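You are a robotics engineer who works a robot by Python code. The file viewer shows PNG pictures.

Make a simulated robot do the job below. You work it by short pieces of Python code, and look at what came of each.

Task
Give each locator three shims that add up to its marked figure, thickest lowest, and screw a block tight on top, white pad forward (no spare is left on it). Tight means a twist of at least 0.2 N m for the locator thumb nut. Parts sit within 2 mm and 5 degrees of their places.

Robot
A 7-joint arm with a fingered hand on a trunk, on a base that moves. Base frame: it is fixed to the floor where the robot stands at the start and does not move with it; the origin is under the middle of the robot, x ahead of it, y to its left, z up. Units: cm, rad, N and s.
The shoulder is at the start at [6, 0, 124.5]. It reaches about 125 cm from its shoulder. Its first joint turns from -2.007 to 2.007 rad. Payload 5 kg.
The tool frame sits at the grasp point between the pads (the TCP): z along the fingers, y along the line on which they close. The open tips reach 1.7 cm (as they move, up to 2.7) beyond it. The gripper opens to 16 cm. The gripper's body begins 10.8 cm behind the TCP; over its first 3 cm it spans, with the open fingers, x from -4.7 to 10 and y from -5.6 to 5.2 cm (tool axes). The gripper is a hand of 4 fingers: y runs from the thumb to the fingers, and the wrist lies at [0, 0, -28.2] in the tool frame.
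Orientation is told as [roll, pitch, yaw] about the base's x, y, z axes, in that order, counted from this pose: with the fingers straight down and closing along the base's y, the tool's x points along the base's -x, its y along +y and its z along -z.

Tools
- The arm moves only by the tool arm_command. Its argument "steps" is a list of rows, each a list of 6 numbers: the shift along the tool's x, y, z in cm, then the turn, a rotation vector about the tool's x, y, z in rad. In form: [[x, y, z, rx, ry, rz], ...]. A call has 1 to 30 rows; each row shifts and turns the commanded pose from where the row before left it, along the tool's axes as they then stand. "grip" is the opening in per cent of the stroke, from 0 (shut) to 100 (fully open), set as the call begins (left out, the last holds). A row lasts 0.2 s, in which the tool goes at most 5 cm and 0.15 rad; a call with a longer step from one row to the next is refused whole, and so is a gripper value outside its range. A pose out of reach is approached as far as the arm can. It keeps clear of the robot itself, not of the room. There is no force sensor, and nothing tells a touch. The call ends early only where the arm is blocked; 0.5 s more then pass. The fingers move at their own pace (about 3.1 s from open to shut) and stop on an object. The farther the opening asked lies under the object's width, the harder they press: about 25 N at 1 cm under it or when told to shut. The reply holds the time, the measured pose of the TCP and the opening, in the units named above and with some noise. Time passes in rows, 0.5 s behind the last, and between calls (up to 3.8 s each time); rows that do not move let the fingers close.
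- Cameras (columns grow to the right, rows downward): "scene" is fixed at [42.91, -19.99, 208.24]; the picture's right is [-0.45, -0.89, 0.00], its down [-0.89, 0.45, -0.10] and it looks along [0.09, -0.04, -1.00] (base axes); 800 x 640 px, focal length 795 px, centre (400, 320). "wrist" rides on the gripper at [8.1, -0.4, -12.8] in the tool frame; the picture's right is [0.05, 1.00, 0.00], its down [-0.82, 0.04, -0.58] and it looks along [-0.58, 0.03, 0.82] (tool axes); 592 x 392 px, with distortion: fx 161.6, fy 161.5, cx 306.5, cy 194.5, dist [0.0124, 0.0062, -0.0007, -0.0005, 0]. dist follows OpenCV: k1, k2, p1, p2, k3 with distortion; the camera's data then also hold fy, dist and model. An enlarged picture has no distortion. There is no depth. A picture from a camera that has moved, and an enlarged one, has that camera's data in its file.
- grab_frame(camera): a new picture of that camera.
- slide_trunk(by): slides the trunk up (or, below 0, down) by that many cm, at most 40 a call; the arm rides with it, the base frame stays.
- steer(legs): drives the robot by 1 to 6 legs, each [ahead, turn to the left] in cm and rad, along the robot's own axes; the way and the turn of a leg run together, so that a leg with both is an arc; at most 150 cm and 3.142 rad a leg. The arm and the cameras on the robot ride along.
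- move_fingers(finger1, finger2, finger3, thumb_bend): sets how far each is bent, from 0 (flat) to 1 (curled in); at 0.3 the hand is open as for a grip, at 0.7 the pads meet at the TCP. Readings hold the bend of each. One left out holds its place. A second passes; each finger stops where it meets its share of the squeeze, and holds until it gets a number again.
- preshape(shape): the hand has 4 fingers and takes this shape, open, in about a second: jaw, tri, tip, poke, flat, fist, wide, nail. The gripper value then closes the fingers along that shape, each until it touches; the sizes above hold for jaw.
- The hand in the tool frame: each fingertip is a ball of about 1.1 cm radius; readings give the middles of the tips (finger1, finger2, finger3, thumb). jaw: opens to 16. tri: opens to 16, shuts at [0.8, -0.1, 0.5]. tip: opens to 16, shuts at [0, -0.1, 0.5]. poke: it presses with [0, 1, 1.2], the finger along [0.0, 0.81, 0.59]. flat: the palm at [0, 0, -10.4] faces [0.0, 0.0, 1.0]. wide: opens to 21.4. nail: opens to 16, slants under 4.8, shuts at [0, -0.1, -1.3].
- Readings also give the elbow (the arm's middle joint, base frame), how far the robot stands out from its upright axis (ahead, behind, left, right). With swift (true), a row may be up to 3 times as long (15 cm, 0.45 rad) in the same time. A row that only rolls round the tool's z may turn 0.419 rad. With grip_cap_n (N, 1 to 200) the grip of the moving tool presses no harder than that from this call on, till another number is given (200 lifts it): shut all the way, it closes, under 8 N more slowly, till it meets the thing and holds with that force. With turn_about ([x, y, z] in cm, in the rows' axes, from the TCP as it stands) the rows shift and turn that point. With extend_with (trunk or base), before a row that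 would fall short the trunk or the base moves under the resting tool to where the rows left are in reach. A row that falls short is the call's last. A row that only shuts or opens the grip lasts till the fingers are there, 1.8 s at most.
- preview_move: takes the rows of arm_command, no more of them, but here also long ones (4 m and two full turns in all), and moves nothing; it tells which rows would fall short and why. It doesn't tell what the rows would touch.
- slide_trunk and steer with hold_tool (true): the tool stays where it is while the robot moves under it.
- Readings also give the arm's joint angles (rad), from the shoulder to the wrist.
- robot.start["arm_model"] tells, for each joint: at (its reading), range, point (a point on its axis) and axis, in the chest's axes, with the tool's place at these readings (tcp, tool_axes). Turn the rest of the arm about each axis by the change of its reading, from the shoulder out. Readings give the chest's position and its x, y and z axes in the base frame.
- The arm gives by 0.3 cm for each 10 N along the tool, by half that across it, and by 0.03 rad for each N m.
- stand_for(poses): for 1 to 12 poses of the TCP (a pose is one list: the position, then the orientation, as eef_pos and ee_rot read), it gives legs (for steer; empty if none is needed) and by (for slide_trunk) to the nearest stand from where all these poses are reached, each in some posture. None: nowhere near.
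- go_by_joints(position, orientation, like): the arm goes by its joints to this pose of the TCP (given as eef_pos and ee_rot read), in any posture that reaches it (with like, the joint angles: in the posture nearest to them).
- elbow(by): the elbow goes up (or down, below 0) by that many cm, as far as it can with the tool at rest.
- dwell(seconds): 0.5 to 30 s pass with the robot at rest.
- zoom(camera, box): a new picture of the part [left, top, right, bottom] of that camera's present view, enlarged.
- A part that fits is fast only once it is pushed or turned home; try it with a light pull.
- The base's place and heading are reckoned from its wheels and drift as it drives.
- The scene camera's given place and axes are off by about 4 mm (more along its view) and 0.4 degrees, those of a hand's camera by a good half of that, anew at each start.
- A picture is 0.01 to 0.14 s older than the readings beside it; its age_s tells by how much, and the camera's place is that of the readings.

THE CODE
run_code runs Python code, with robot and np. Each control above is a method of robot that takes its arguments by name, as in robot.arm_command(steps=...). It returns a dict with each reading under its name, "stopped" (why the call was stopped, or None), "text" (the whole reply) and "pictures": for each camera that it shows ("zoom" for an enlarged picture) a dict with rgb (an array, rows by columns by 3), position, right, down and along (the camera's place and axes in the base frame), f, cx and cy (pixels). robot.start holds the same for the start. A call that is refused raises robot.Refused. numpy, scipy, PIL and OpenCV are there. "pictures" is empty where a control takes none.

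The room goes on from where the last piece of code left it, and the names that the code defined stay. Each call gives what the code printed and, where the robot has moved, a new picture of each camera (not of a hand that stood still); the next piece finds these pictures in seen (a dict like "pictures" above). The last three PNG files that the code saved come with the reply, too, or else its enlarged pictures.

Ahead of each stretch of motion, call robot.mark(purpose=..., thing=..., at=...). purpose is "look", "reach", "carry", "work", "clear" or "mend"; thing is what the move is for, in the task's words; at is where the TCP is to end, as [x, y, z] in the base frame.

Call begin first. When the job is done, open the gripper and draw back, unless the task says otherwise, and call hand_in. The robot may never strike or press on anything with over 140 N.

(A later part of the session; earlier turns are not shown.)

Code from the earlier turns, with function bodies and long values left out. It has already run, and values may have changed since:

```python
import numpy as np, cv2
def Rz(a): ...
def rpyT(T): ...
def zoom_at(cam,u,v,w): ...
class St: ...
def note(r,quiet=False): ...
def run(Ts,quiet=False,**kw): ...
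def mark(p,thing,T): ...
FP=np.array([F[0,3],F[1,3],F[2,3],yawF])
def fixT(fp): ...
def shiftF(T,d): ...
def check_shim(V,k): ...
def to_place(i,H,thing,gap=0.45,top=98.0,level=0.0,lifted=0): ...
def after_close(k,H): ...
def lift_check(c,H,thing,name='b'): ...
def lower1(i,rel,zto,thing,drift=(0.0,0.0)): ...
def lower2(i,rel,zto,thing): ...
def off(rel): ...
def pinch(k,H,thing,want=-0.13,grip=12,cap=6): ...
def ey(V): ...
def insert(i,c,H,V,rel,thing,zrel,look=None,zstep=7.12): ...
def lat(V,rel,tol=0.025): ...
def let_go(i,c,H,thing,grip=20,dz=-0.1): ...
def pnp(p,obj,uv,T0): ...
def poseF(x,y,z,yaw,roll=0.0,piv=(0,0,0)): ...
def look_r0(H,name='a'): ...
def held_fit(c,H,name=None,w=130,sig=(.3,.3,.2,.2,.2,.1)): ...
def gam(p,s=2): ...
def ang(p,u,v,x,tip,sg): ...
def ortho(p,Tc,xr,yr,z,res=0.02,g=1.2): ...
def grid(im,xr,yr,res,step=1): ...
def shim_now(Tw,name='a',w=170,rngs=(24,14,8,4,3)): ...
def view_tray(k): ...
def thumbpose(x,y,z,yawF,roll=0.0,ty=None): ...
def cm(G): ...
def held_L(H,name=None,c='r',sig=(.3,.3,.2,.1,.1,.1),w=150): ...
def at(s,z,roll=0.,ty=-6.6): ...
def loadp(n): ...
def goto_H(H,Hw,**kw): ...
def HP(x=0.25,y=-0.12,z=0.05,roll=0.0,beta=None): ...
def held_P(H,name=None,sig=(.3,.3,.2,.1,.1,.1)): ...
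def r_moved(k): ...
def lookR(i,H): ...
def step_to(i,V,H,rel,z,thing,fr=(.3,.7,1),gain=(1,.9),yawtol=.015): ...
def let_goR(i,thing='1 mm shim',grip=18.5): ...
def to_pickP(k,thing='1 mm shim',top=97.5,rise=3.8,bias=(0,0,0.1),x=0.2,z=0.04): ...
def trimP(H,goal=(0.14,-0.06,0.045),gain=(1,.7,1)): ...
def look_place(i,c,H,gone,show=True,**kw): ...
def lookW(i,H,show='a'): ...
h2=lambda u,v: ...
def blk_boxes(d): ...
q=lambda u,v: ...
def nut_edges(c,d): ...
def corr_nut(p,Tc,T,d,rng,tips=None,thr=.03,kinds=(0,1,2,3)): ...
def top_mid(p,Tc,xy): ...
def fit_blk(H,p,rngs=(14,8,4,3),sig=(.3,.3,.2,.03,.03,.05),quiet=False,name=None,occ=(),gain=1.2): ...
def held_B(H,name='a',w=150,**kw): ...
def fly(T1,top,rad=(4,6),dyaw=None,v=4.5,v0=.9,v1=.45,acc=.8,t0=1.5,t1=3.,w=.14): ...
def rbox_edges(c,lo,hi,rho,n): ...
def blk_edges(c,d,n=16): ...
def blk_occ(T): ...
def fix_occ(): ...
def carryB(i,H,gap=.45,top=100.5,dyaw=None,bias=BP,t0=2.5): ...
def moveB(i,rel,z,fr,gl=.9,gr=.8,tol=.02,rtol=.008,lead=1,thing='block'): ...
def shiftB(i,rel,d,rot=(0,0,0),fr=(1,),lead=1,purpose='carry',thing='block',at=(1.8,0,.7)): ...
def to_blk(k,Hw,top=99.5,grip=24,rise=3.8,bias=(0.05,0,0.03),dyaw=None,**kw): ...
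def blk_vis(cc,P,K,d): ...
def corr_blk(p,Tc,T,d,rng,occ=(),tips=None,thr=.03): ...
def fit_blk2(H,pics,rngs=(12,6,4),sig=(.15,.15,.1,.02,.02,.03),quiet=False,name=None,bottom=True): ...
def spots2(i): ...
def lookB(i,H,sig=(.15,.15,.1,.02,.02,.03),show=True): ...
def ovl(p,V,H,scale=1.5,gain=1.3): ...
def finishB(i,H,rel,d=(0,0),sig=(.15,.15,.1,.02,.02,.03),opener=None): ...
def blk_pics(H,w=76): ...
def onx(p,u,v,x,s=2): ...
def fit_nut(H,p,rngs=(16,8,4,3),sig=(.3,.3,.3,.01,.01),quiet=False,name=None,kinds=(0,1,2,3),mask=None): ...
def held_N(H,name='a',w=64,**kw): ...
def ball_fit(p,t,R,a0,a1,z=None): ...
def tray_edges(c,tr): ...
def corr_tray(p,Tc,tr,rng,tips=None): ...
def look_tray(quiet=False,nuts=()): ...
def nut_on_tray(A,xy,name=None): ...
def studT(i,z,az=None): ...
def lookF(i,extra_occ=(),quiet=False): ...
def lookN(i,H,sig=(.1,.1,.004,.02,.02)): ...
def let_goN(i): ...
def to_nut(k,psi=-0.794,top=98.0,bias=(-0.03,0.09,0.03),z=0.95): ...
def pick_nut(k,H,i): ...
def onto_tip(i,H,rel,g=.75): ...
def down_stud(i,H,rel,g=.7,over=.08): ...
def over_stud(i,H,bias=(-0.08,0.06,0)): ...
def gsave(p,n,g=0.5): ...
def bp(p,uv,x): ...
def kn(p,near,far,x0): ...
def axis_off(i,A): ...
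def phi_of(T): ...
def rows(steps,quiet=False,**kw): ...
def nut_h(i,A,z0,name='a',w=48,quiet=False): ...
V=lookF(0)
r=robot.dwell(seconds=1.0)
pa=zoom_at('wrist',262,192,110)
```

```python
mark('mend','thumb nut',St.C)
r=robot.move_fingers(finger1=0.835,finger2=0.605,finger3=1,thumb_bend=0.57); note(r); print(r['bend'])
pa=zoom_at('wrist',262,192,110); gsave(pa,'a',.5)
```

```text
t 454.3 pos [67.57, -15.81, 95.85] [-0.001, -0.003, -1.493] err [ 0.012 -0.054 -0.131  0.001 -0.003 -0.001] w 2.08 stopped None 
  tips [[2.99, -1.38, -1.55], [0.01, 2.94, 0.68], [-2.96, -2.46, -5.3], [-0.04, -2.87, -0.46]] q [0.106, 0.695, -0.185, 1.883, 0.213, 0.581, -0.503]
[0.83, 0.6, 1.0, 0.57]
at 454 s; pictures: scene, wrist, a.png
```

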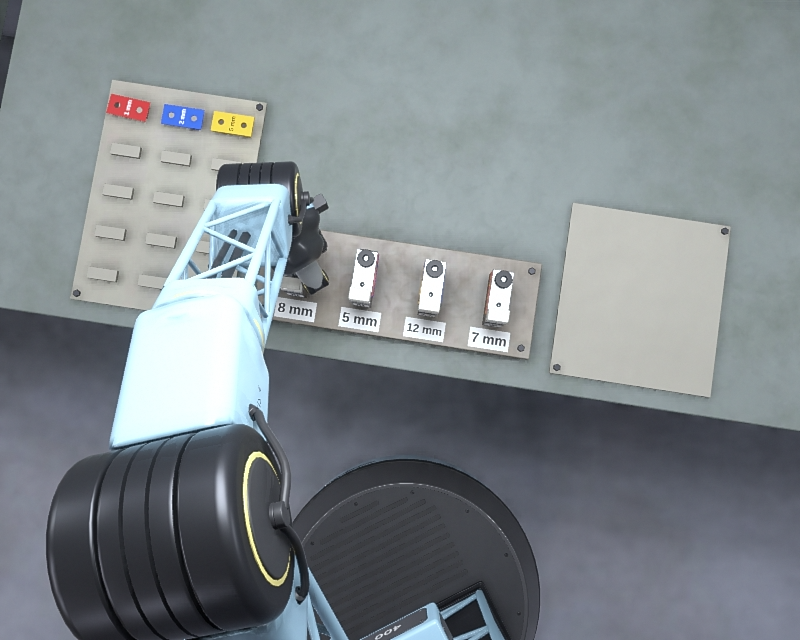

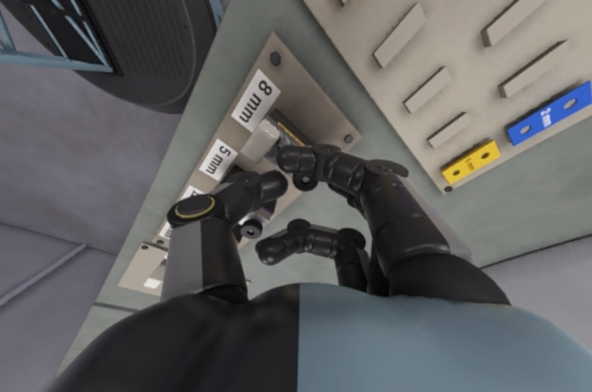

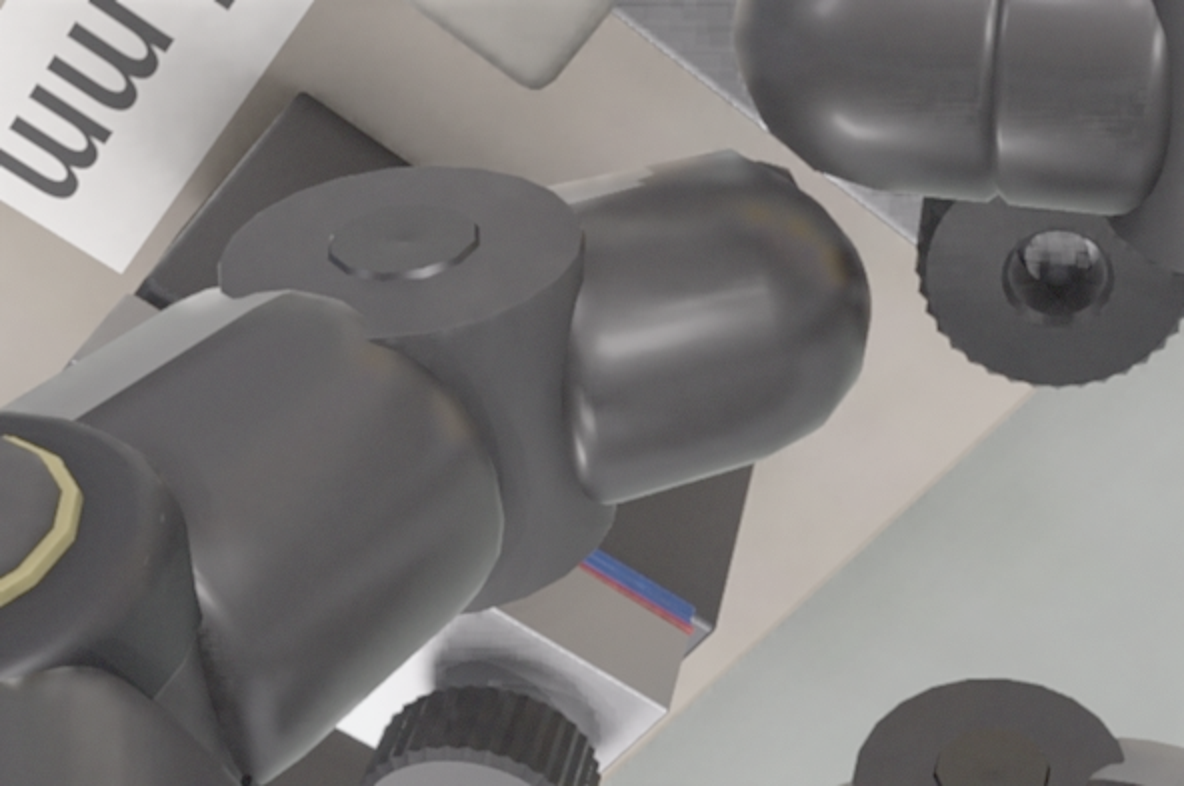

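```python
def prof(tot,vmax=.4,acc=.13):
    # smooth split of an angle into rows
    for n in range(1,40):
        k=np.arange(n);v=np.minimum(vmax,acc*np.minimum(k+1,n-k))
        if v.sum()>=abs(tot): return list(v*tot/v.sum())
a=prof(-(2.40-phi_of(St.C))); print(np.round(a,3))
st=[[0,0,0,0,0,x] for x in a]; st[0][2]=-0.3
mark('reach','thumb nut',St.C)
rows(st); print(St.r['bend'])
V=lookF(0); print('axis',axis_off(0,V['A']).round(3),'phi',phi_of(V['A']),phi_of(St.C)); z=nut_h(0,V['A'],7.47,'b')
```

```text
[-0.113 -0.226 -0.339 -0.348 -0.339 -0.226 -0.113]
t 456.2 pos [67.66, -15.83, 96.25] [0.001, -0.003, 0.213] err [-0.032 -0.02  -0.231 -0.001 -0.003 -0.003] w 2.08 stopped None 
  tips [[2.99, -1.38, -1.55], [0.01, 2.94, 0.68], [-2.96, -2.46, -5.3], [-0.04, -2.87, -0.46]] q [0.442, 0.695, 0.244, 1.885, -0.278, 0.592, -1.803]
[0.83, 0.6, 1.0, 0.57]
view n 160 med 0.24 d [-0.035  0.021  0.024  0.001  0.003 -0.   ] act [ 67.65  -15.739  96.096] [ 0.001 -0.002  0.212]
axis [0.049 0.075 9.72 ] phi 2.4019767088849004 2.400000091349436
nut bottom z 7.480 axis [ 0.014 -0.   ] n [22, 18, 20] med 0.35
at 456 s; pictures: scene, wrist, b.png
```

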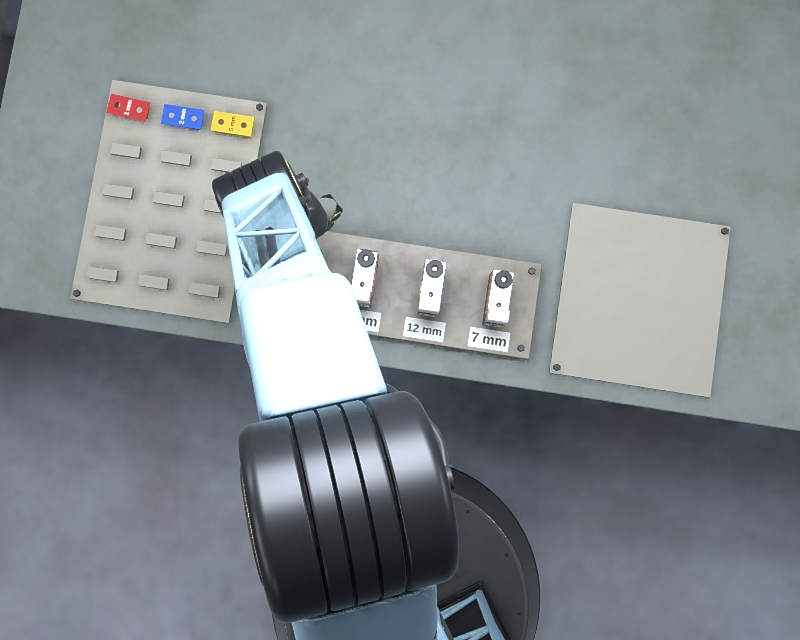

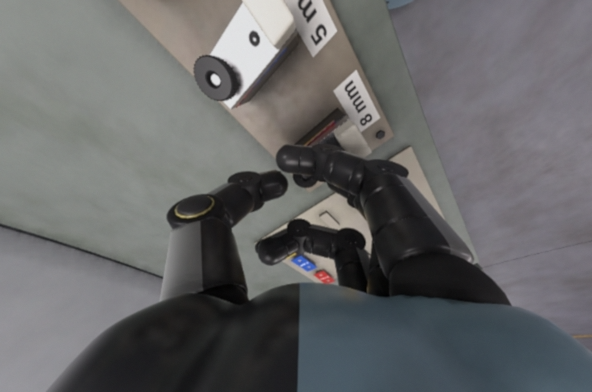

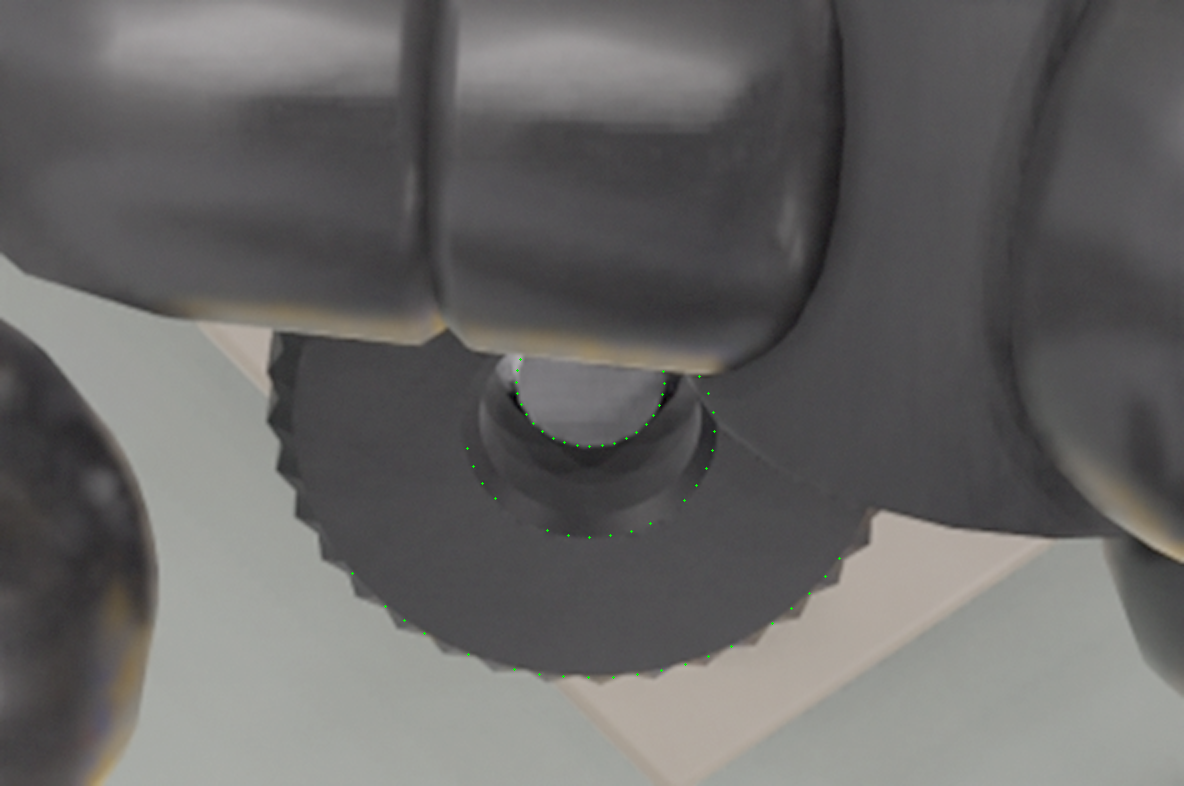

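```python
mark('mend','thumb nut',St.C)
r=robot.move_fingers(finger1=0.835,finger2=0.605,finger3=0.86,thumb_bend=0.58); note(r); print(r['bend'])
pa=zoom_at('wrist',262,192,110); gsave(pa,'a',.5)
```

```text
t 457.5 pos [67.62, -15.81, 96.23] [0.0, -0.004, 0.21] err [ 0.003  0.008 -0.211 -0.    -0.004  0.   ] w 2.89 stopped None 
  tips [[2.99, -1.38, -1.55], [0.01, 2.94, 0.68], [-3.01, -1.91, -3.1], [-0.01, -3.8, 0.4]] q [0.44, 0.695, 0.243, 1.885, -0.278, 0.592, -1.801]
[0.83, 0.6, 0.9, 0.57]
at 458 s; pictures: scene, wrist, a.png
```

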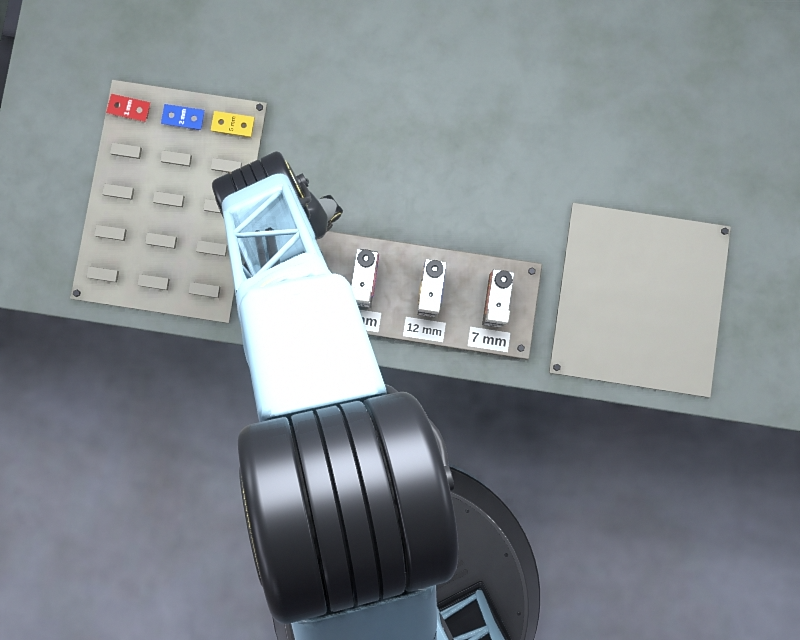

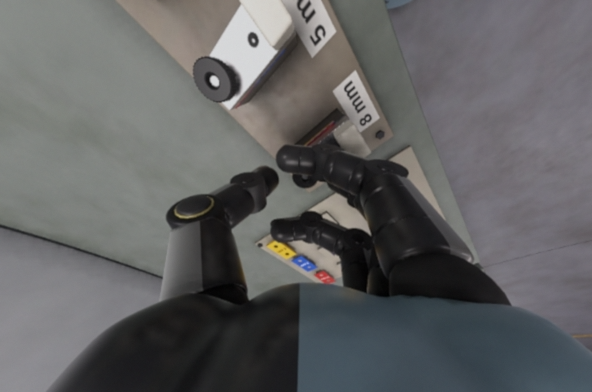

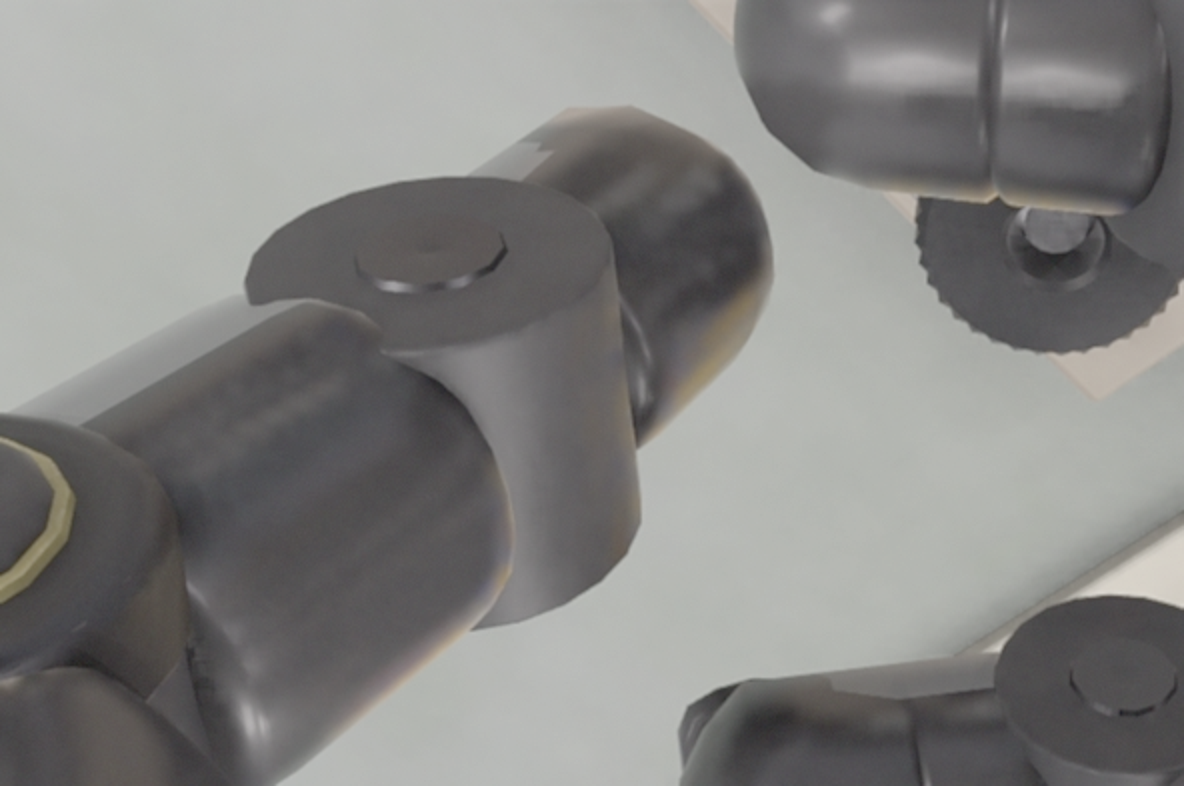

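```python
o=axis_off(0,V['A']); T1=shiftF(St.C,[-o[0]*.6,-o[1]*.6,9.52-o[2]])
mark('reach','thumb nut',T1); run([T1])
r=robot.move_fingers(finger2=0.665,thumb_bend=0.655); note(r); print(r['bend'])
V=lookF(0); print('axis',axis_off(0,V['A']).round(3),'phi',phi_of(V['A']),phi_of(St.C)); z=nut_h(0,V['A'],7.47,'b')
```

```text
t 458.3 pos [67.44, -15.84, 96.09] [0.0, -0.004, 0.21] err [ 0.132  0.025 -0.271 -0.    -0.004  0.   ] w 2.89 stopped None 
  tips [[2.99, -1.38, -1.55], [0.01, 2.94, 0.68], [-2.99, -1.79, -2.32], [-0.01, -3.8, 0.4]] q [0.442, 0.695, 0.243, 1.888, -0.278, 0.588, -1.801]
t 459.5 pos [67.43, -15.84, 96.14] [0.0, -0.004, 0.21] err [ 0.142  0.027 -0.321 -0.    -0.004  0.   ] w 2.28 stopped None 
  tips [[2.99, -1.38, -1.55], [-0.04, 2.03, 0.71], [-2.99, -1.79, -2.32], [0.06, -2.37, 0.49]] q [0.442, 0.695, 0.243, 1.888, -0.278, 0.588, -1.801]
[0.83, 0.65, 0.86, 0.66]
view n 164 med 0.23 d [-0.031  0.165  0.143 -0.     0.002  0.   ] act [ 67.484 -15.747  95.987] [-0.001 -0.001  0.208]
axis [-0.081 -0.028  9.611] phi 2.3979829729156554 2.400000091349436
nut bottom z 7.476 axis [0.019 0.025] n [23, 17, 24] med 0.35
at 460 s; pictures: scene, wrist, b.png
```

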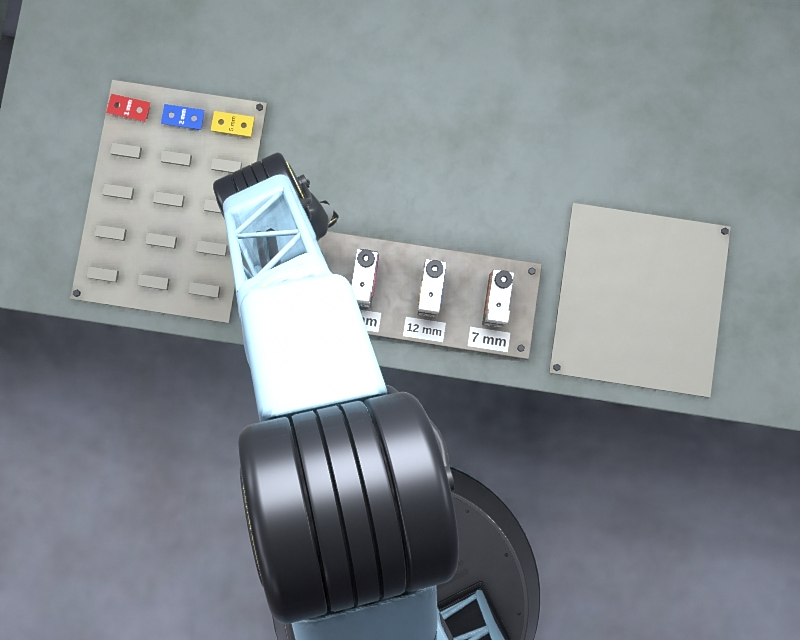

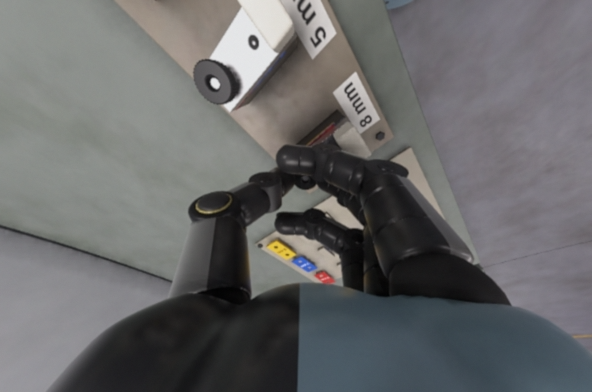

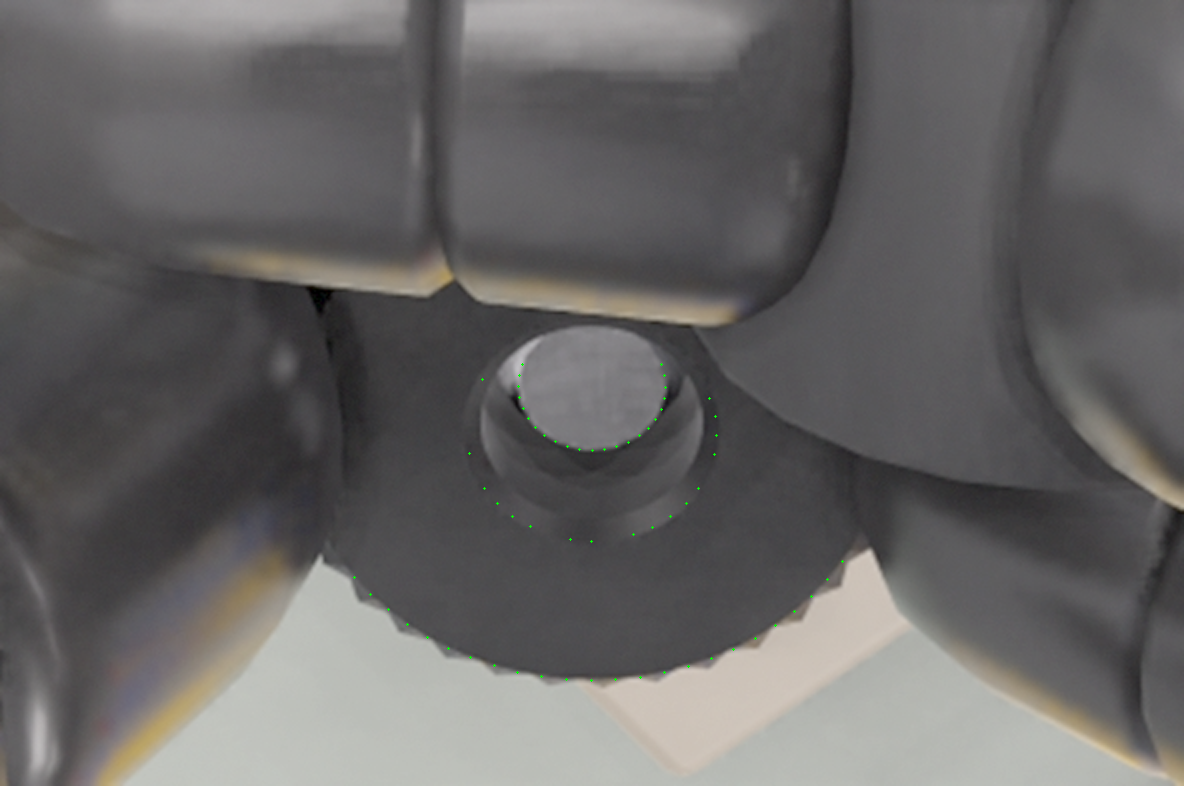

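```python
a=prof(4.8,vmax=.3,acc=.075); st=[[0,0,0,0,0,x] for x in a]; st[0][2]=.07; st[1][2]=.06; print(len(st))
mark('work','thumb nut',St.C)
rows(st); print(St.r['bend'])
V=lookF(0); print('axis',axis_off(0,V['A']).round(3),'phi',phi_of(V['A']),phi_of(St.C)); z=nut_h(0,V['A'],7.42,'b')
```

```text
19
t 463.8 pos [67.35, -15.85, 95.92] [0.002, 0.003, 1.687] err [-0.015  0.224 -0.231 -0.002  0.003  0.006] w 2.21 stopped None 
  tips [[2.99, -1.38, -1.55], [-0.02, 1.88, 0.52], [-2.99, -1.79, -2.32], [-0.02, -2.33, 0.26]] q [-0.396, 0.913, -0.887, 1.887, 0.96, 0.843, 2.016]
[0.83, 0.66, 0.86, 0.63]
view n 100 med 0.26 d [ 0.049  0.019 -0.086 -0.    -0.001 -0.   ] act [ 67.489 -15.855  95.798] [0.003 0.001 1.688]
axis [-0.088 -0.059  9.421] phi 3.878110625823748 3.8831853076371328
nut bottom z 7.387 axis [-0.02   0.029] n [23, 18, 22] med 0.29
at 464 s; pictures: scene, wrist, b.png
```

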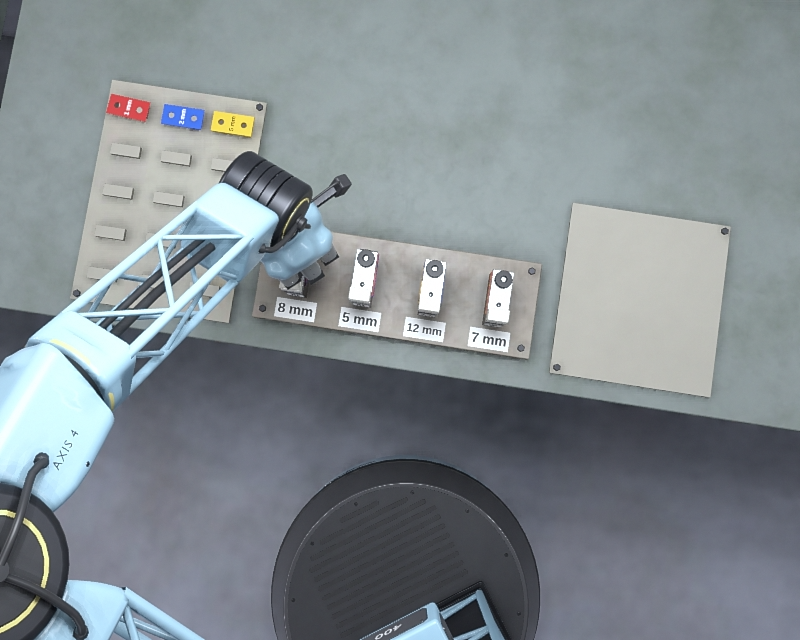

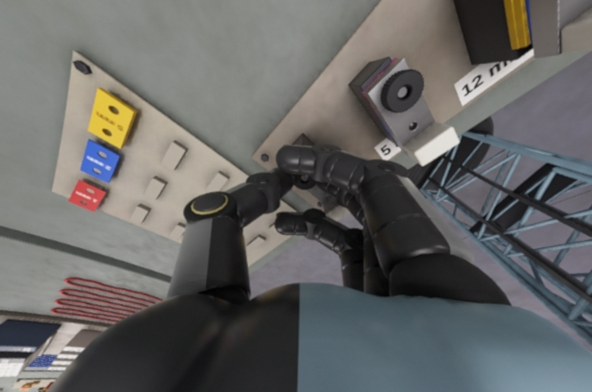

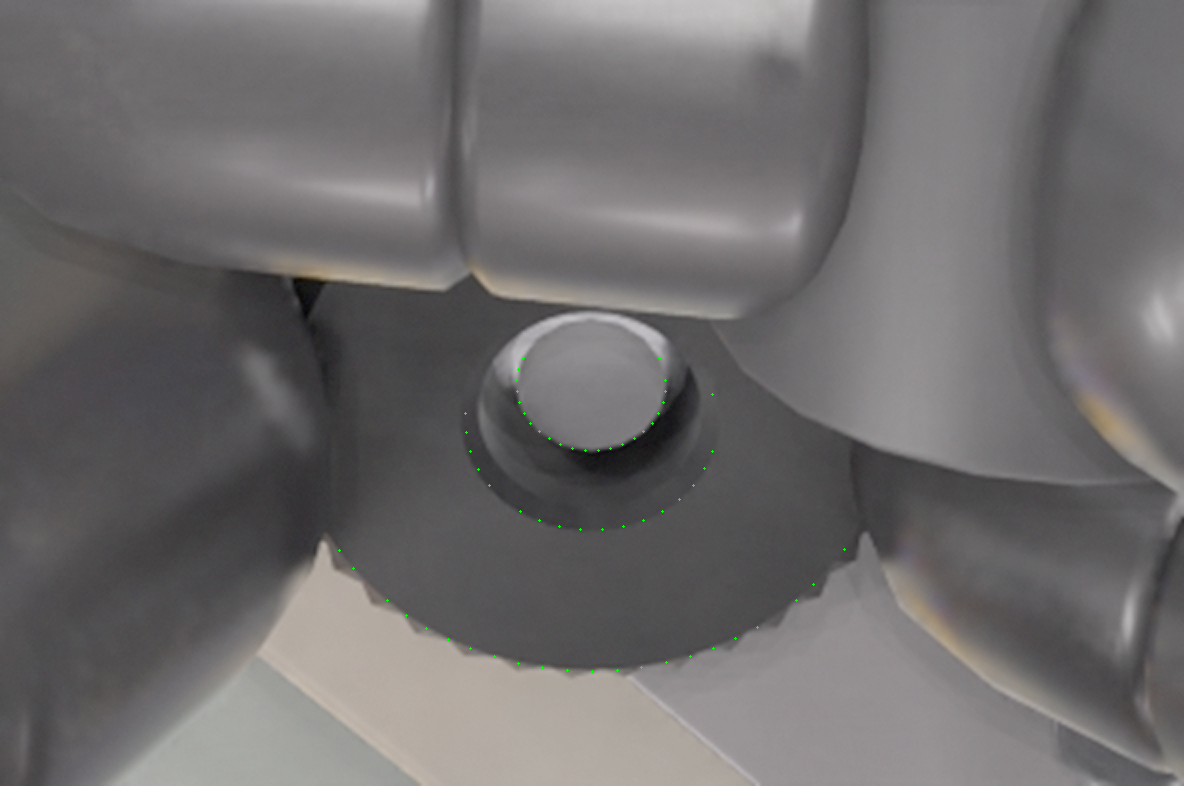

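```python
PHI=-2.40; ZN=z
mark('work','thumb nut',St.C)
r=robot.move_fingers(finger2=0.61,thumb_bend=0.613); note(r); print(r['bend'])
V=lookF(0); print('axis',axis_off(0,V['A']).round(3)); z=nut_h(0,V['A'],7.39,'b')
```

```text
t 464.8 pos [67.39, -15.83, 95.91] [0.002, 0.001, 1.692] err [-0.03   0.182 -0.221 -0.002  0.001  0.001] w 2.52 stopped None 
  tips [[2.99, -1.38, -1.55], [-0.08, 2.91, 0.71], [-2.99, -1.79, -2.32], [0.08, -3.06, 0.43]] q [-0.396, 0.911, -0.887, 1.885, 0.96, 0.843, 2.012]
[0.83, 0.61, 0.86, 0.61]
view n 118 med 0.27 d [-0.005 -0.008  0.015  0.001 -0.001  0.001] act [ 67.508 -15.84   95.761] [ 0.001 -0.     1.692]
axis [-0.082 -0.036  9.385]
nut bottom z 7.385 axis [-0.016 -0.007] n [24, 21, 21] med 0.36
at 465 s; pictures: scene, wrist, b.png
```

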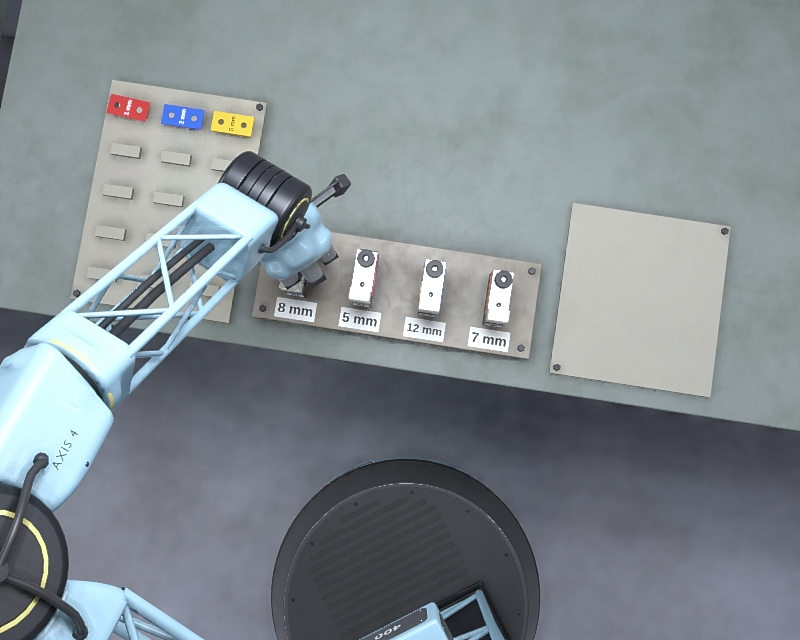

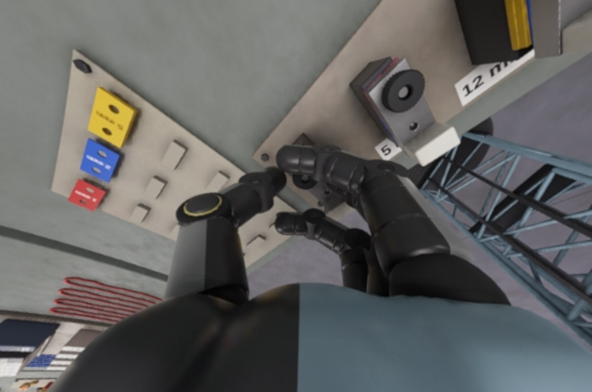

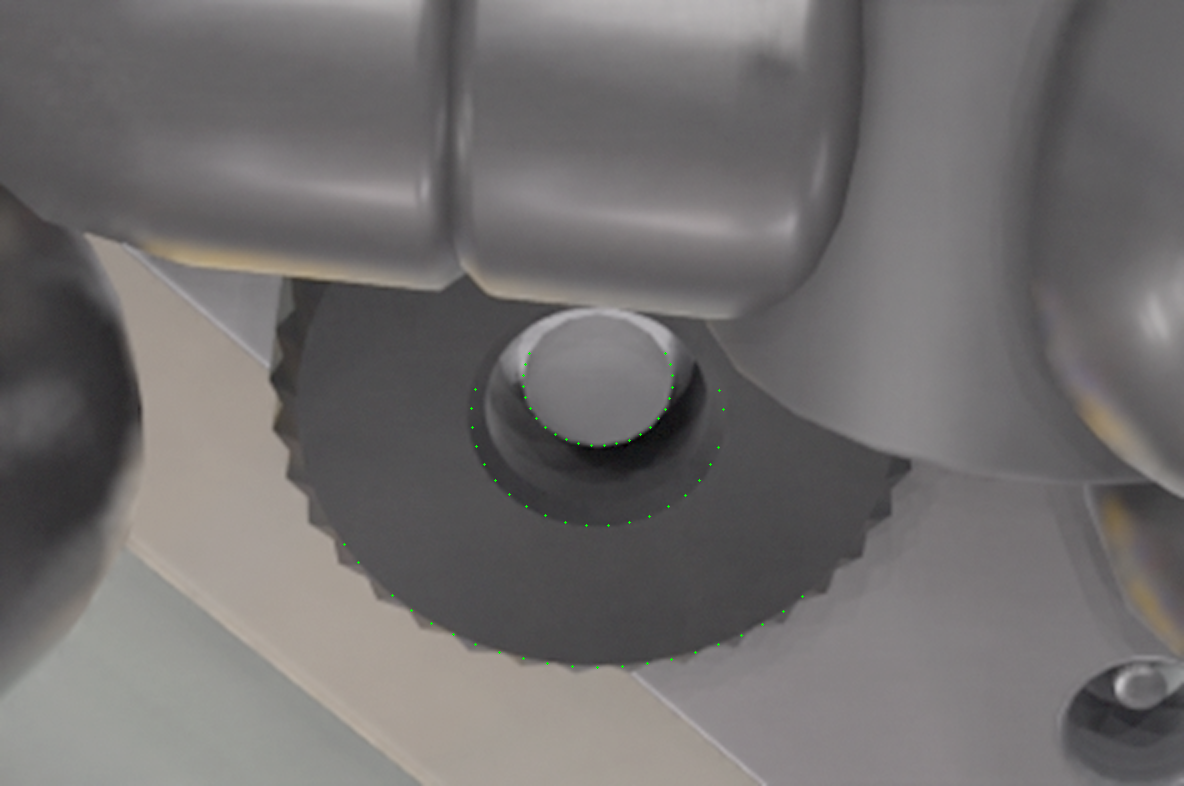

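```python
def roll_to(phi1,dF=(0,0,0),lift=0.,vmax=.4,acc=.13,early=False,**kw):
    global PHI
    a=np.array(prof(PHI-phi1,vmax,acc)); n=len(a); u=np.arange(1,n+1)/n
    sm=lambda x:(lambda y:y*y*(3-2*y))(np.clip(x,0,1))
    w=sm(u/.25) if early else sm(u)
    hump=lift*np.minimum(sm(u/.36),sm((1-u)/.36))
    d=fixT(FP)[:3,:3]@np.array(dF,float); P=np.outer(w,d)+np.outer(hump,[0,0,1]); dP=np.diff(np.vstack([[0,0,0],P]),axis=0)
    R=St.C[:3,:3].copy(); st=[]
    for k in range(n):
        st.append([*(R.T@dP[k]),0,0,a[k]]); R=R@Rz(a[k])
    r=rows(st,**kw); PHI=phi1; return r
mark('work','thumb nut',St.C)
try:
    roll_to(2.5,dF=(0.07,0.03,-0.03),lift=1.1)
    V=lookF(0); print('axis',axis_off(0,V['A']).round(3),'phi',phi_of(V['A'])); z=nut_h(0,V['A'],7.39,'b')
except robot.Refused as e: print('refused',e)
```

```text
refused row 2 steps farther than a row can; nothing moved
at 465 s; pictures: scene, wrist
```

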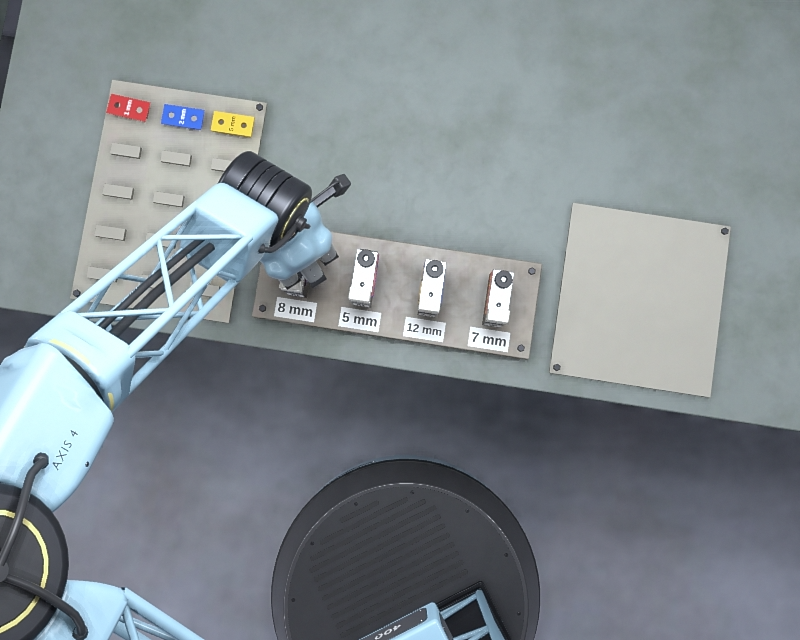

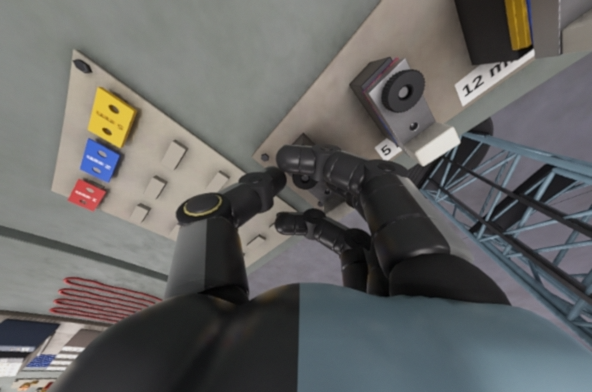

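```python
def roll_to(phi1,d0=(0,0,0),d1=(0,0,0),vmax=.4,**kw):
    """roll to phi1; shift d0 (fixture axes) in the first two rows, d1 in the last two"""
    global PHI
    tot=PHI-phi1; sg=np.sign(tot); e=np.array([.075,.149]); rest=abs(tot)-2*e.sum()
    if rest>0.15:
        for n in range(1,40):
            k=np.arange(n);v=np.minimum(vmax,.149+.125*np.minimum(k+1,n-k))
            if v.sum()>=rest: break
        a=np.r_[e,v*rest/v.sum(),e[::-1]]
    else:
        a=np.array([1,2,2,2,1.]);a*=abs(tot)/a.sum()
    a*=sg; RFx=fixT(FP)[:3,:3]; dP=np.zeros((len(a),3))
    dP[0]=.55*RFx@np.array(d0,float);dP[1]=.45*RFx@np.array(d0,float);dP[-2]+=.65*RFx@np.array(d1,float);dP[-1]+=.35*RFx@np.array(d1,float)
    R=St.C[:3,:3].copy(); st=[]
    for k in range(len(a)):
        st.append([*(R.T@dP[k]),0,0,a[k]]); R=R@Rz(a[k])
    r=rows(st,**kw); PHI=phi1; return r
def lookS(i,z0,name='b'):
    V=lookF(i,quiet=True); o=axis_off(i,V['A']); z=nut_h(i,V['A'],z0,name,quiet=True)
    print('axis',o.round(3),'tilt',np.round(rpyT(V['A'])[:2],3),'dphi %.4f'%((phi_of(V['A'])-PHI+np.pi)%(2*np.pi)-np.pi),'nut z %.3f'%z,'bend',St.r['bend']); return o,z
mark('work','thumb nut',St.C)
roll_to(2.5,d0=(0.07,0.03,1.1),d1=(0,0,-1.13)); o,z=lookS(0,7.39)
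```

```text
t 468.5 pos [67.73, -15.98, 95.7] [0.0, 0.001, 0.31] err [-0.039 -0.145 -0.041 -0.     0.001  0.   ] w 2.5 stopped None 
  tips [[2.99, -1.38, -1.55], [-0.08, 2.91, 0.71], [-2.99, -1.79, -2.32], [0.08, -3.06, 0.43]] q [0.445, 0.705, 0.25, 1.88, -0.293, 0.592, -1.89]
axis [0.146 0.027 9.285] tilt [-0.     0.002] dphi -0.0000 nut z 7.389 bend [0.83, 0.61, 0.86, 0.61]
at 469 s; pictures: scene, wrist, b.png
```

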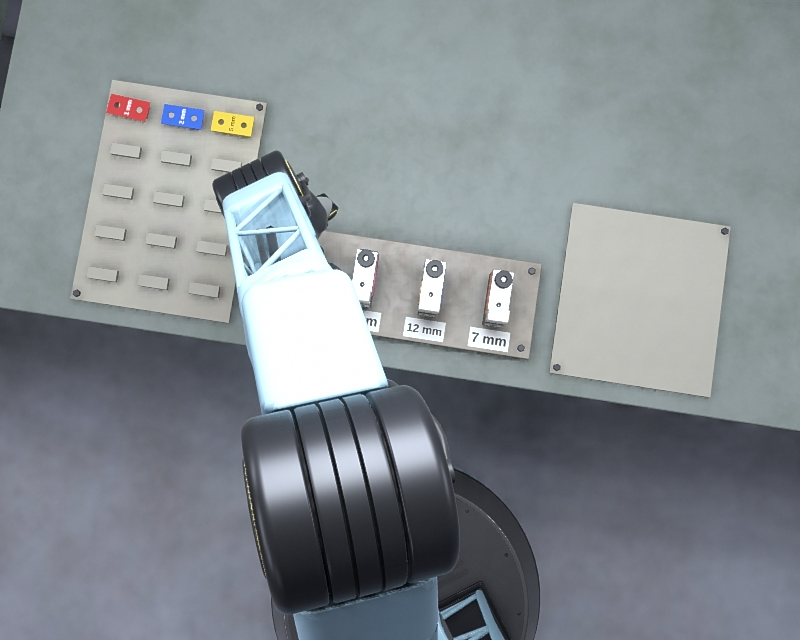

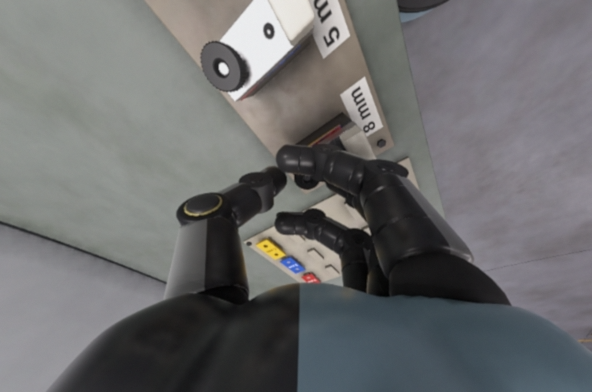

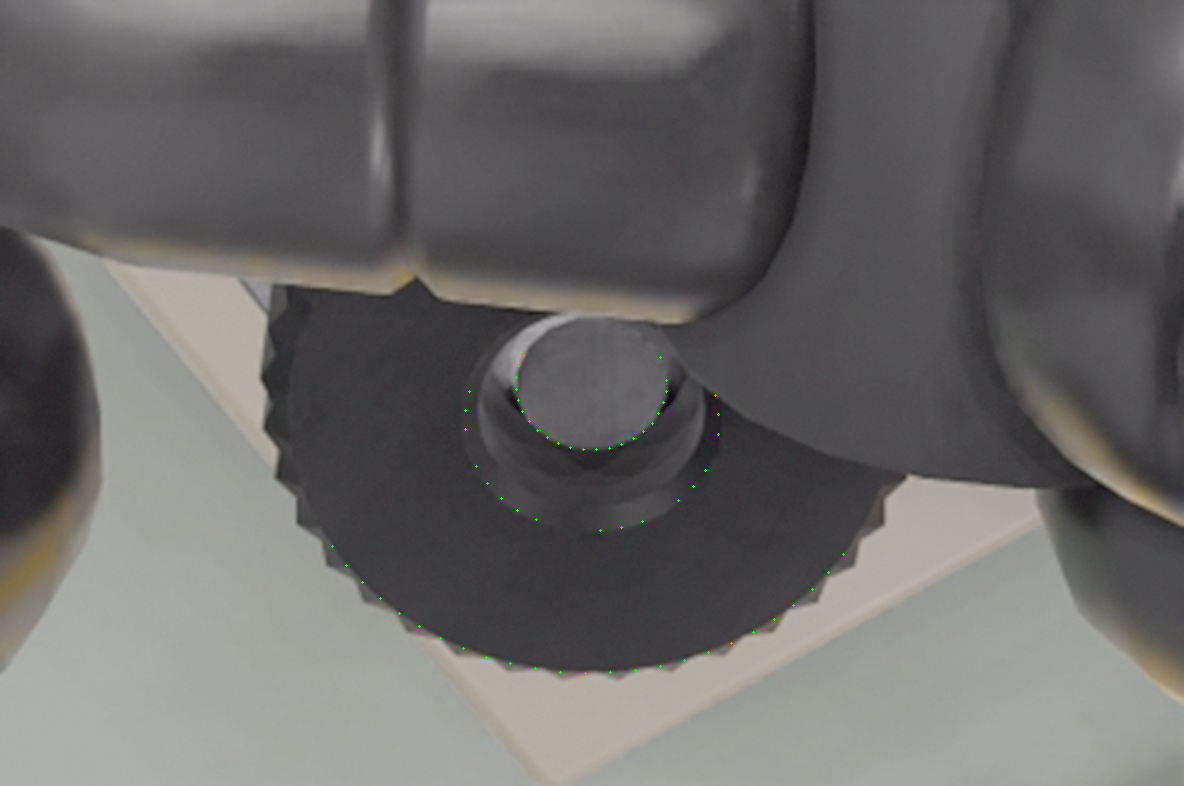

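```python
def grip_f(f2,th):
    r=robot.move_fingers(finger2=f2,thumb_bend=th); St.r=r; note(r); return r
def posture_ok():
    t=np.array(St.tips); return t[3,2]>0.1 and t[1,2]>0.3 and t[0,2]<-1.3 and t[2,2]<-1.5
mark('work','thumb nut',St.C)
grip_f(0.665,0.655); assert posture_ok()
roll_to(-2.5,d0=(-0.05,0,0.04),vmax=.36); o,z=lookS(0,7.29)
```

```text
t 469.7 pos [67.67, -15.7, 95.81] [-0.002, 0.001, 0.308] err [-0.067  0.14  -0.151  0.002  0.001  0.002] w 2.26 stopped None 
  tips [[2.99, -1.38, -1.55], [0.05, 2.08, 0.67], [-2.99, -1.79, -2.32], [-0.06, -2.31, 0.39]] q [0.443, 0.703, 0.248, 1.88, -0.291, 0.592, -1.887]
t 473.8 pos [67.51, -15.68, 96.05] [-0.003, 0.002, 1.586] err [-0.146  0.095 -0.351  0.003  0.002  0.007] w 2.44 stopped None 
  tips [[2.99, -1.38, -1.55], [-0.04, 2.11, 0.86], [-2.99, -1.79, -2.32], [-0.02, -2.39, 0.73]] q [-0.415, 0.929, -0.915, 1.887, 0.991, 0.859, 2.101]
axis [-0.047  0.03   9.7  ] tilt [-0.003  0.004] dphi -0.0108 nut z 7.303 bend [0.83, 0.64, 0.86, 0.67]
at 474 s; pictures: scene, wrist, b.png
```

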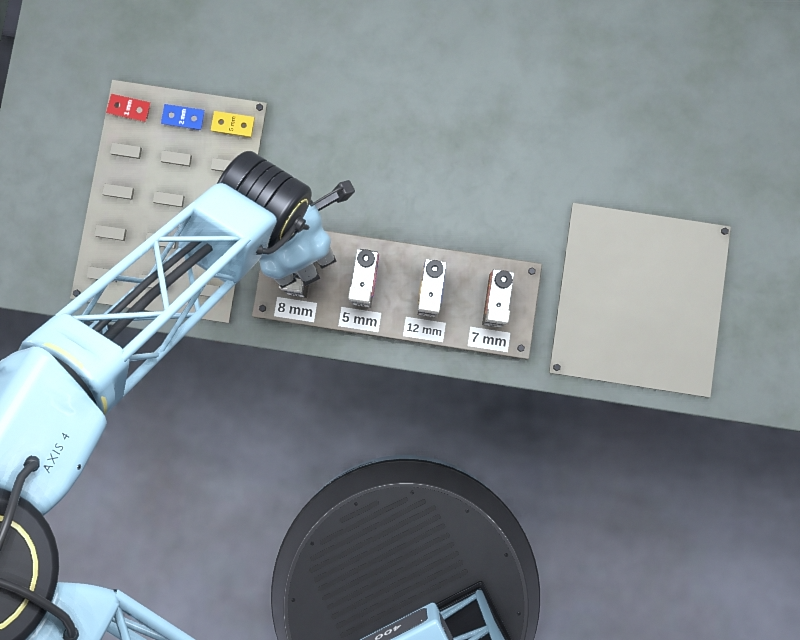

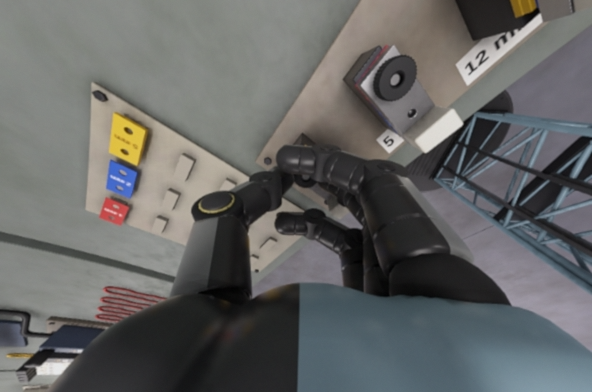

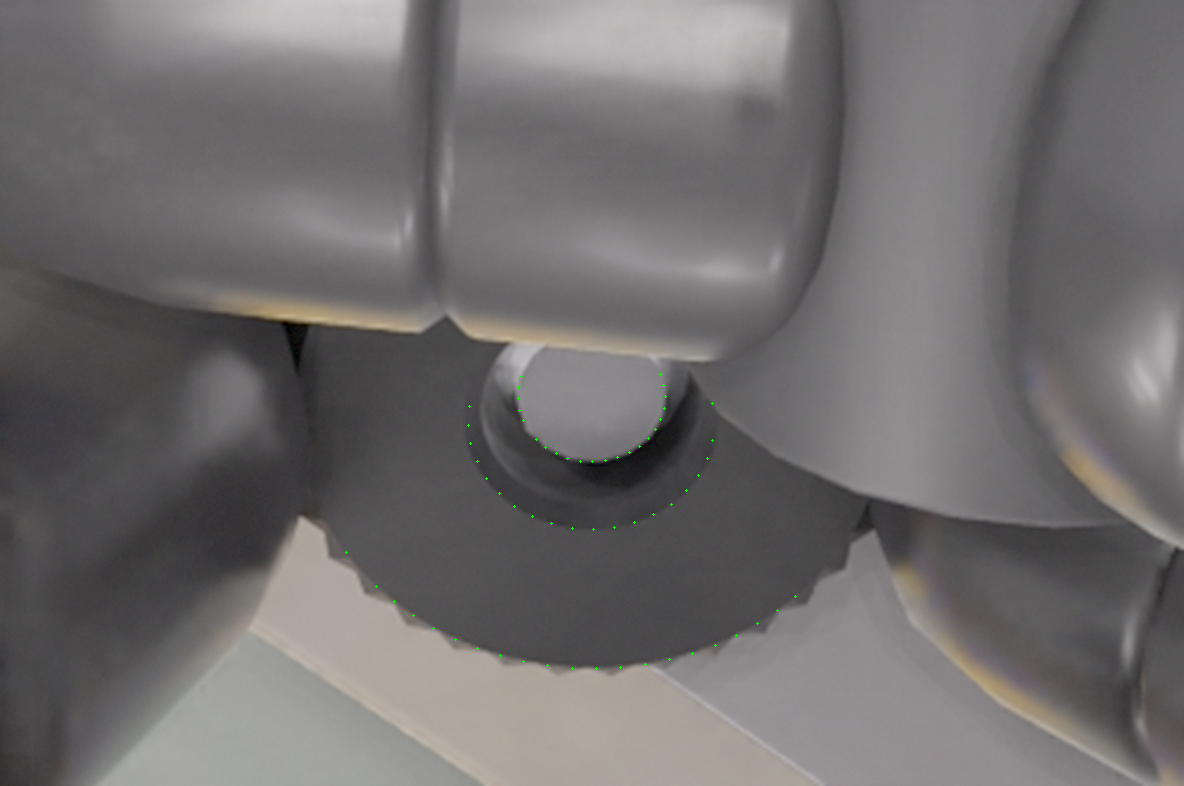

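```python
def stroke(phi1,d0=(0,0,0),vmax=.3,acc=.075):
    global PHI
    a=prof(PHI-phi1,vmax,acc); RFx=fixT(FP)[:3,:3]; R=St.C[:3,:3].copy(); st=[]
    for k,x in enumerate(a):
        d=R.T@RFx@np.array(d0,float)*(.55 if k==0 else .45 if k==1 else 0)
        if k==1 and abs(x)>.149: x=np.sign(x)*.149
        st.append([*d,0,0,x]); R=R@Rz(x)
    tot=sum(s[5] for s in st); r=rows(st); PHI-=tot; return r
def back(i,phi1=2.5,dF=(0,0,0),f2=.61,th=.613):
    grip_f(f2,th); assert posture_ok(),'posture'
    roll_to(phi1,d0=(dF[0],dF[1],1.1),d1=(0,0,-1.1+dF[2]))
mark('work','thumb nut',St.C)
back(0,dF=(-0.04,0,0)); o,z=lookS(0,7.30,None)
assert abs(o[0])<.2 and abs(o[1])<.2 and 9.2<o[2]<9.5
grip_f(0.668,0.658); assert posture_ok()
stroke(-2.5); o,z=lookS(0,z-.1)
```

```text
t 474.8 pos [67.42, -15.76, 95.79] [-0.001, 0.003, 1.589] err [-0.069  0.186 -0.091  0.001  0.003  0.004] w 2.64 stopped None 
  tips [[2.99, -1.38, -1.55], [0.02, 2.84, 0.63], [-2.99, -1.79, -2.32], [0.08, -3.33, 0.52]] q [-0.412, 0.93, -0.911, 1.887, 0.99, 0.855, 2.094]
t 478.7 pos [67.44, -15.77, 95.8] [0.001, 0.004, 0.308] err [ 0.119  0.071 -0.101 -0.001  0.004  0.002] w 2.52 stopped None 
  tips [[2.99, -1.38, -1.55], [0.02, 2.84, 0.63], [-2.99, -1.79, -2.32], [0.06, -3.14, 0.37]] q [0.424, 0.696, 0.223, 1.883, -0.264, 0.592, -1.909]
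axis [-0.123  0.014  9.369] tilt [-0.     0.006] dphi -0.0049 nut z 7.291 bend [0.83, 0.61, 0.86, 0.61]
t 479.8 pos [67.49, -15.81, 95.76] [-0.004, 0.004, 0.306] err [ 0.084  0.018 -0.061  0.004  0.004  0.004] w 2.28 stopped None 
  tips [[2.99, -1.38, -1.55], [0.01, 2.06, 0.72], [-2.99, -1.79, -2.32], [0.04, -2.29, 0.37]] q [0.424, 0.696, 0.223, 1.883, -0.262, 0.593, -1.908]
t 484.2 pos [67.57, -15.94, 96.02] [-0.001, 0.004, 1.587] err [ 0.139  0.008 -0.321  0.001  0.004  0.006] w 2.16 stopped None 
  tips [[2.99, -1.38, -1.55], [-0.02, 1.88, 0.64], [-2.99, -1.79, -2.32], [0.01, -2.11, 0.38]] q [-0.426, 0.942, -0.934, 1.885, 1.005, 0.873, 2.089]
axis [ 0.017 -0.02   9.582] tilt [-0.     0.005] dphi -0.0072 nut z 7.196 bend [0.83, 0.66, 0.86, 0.65]
at 484 s; pictures: scene, wrist, b.png
```

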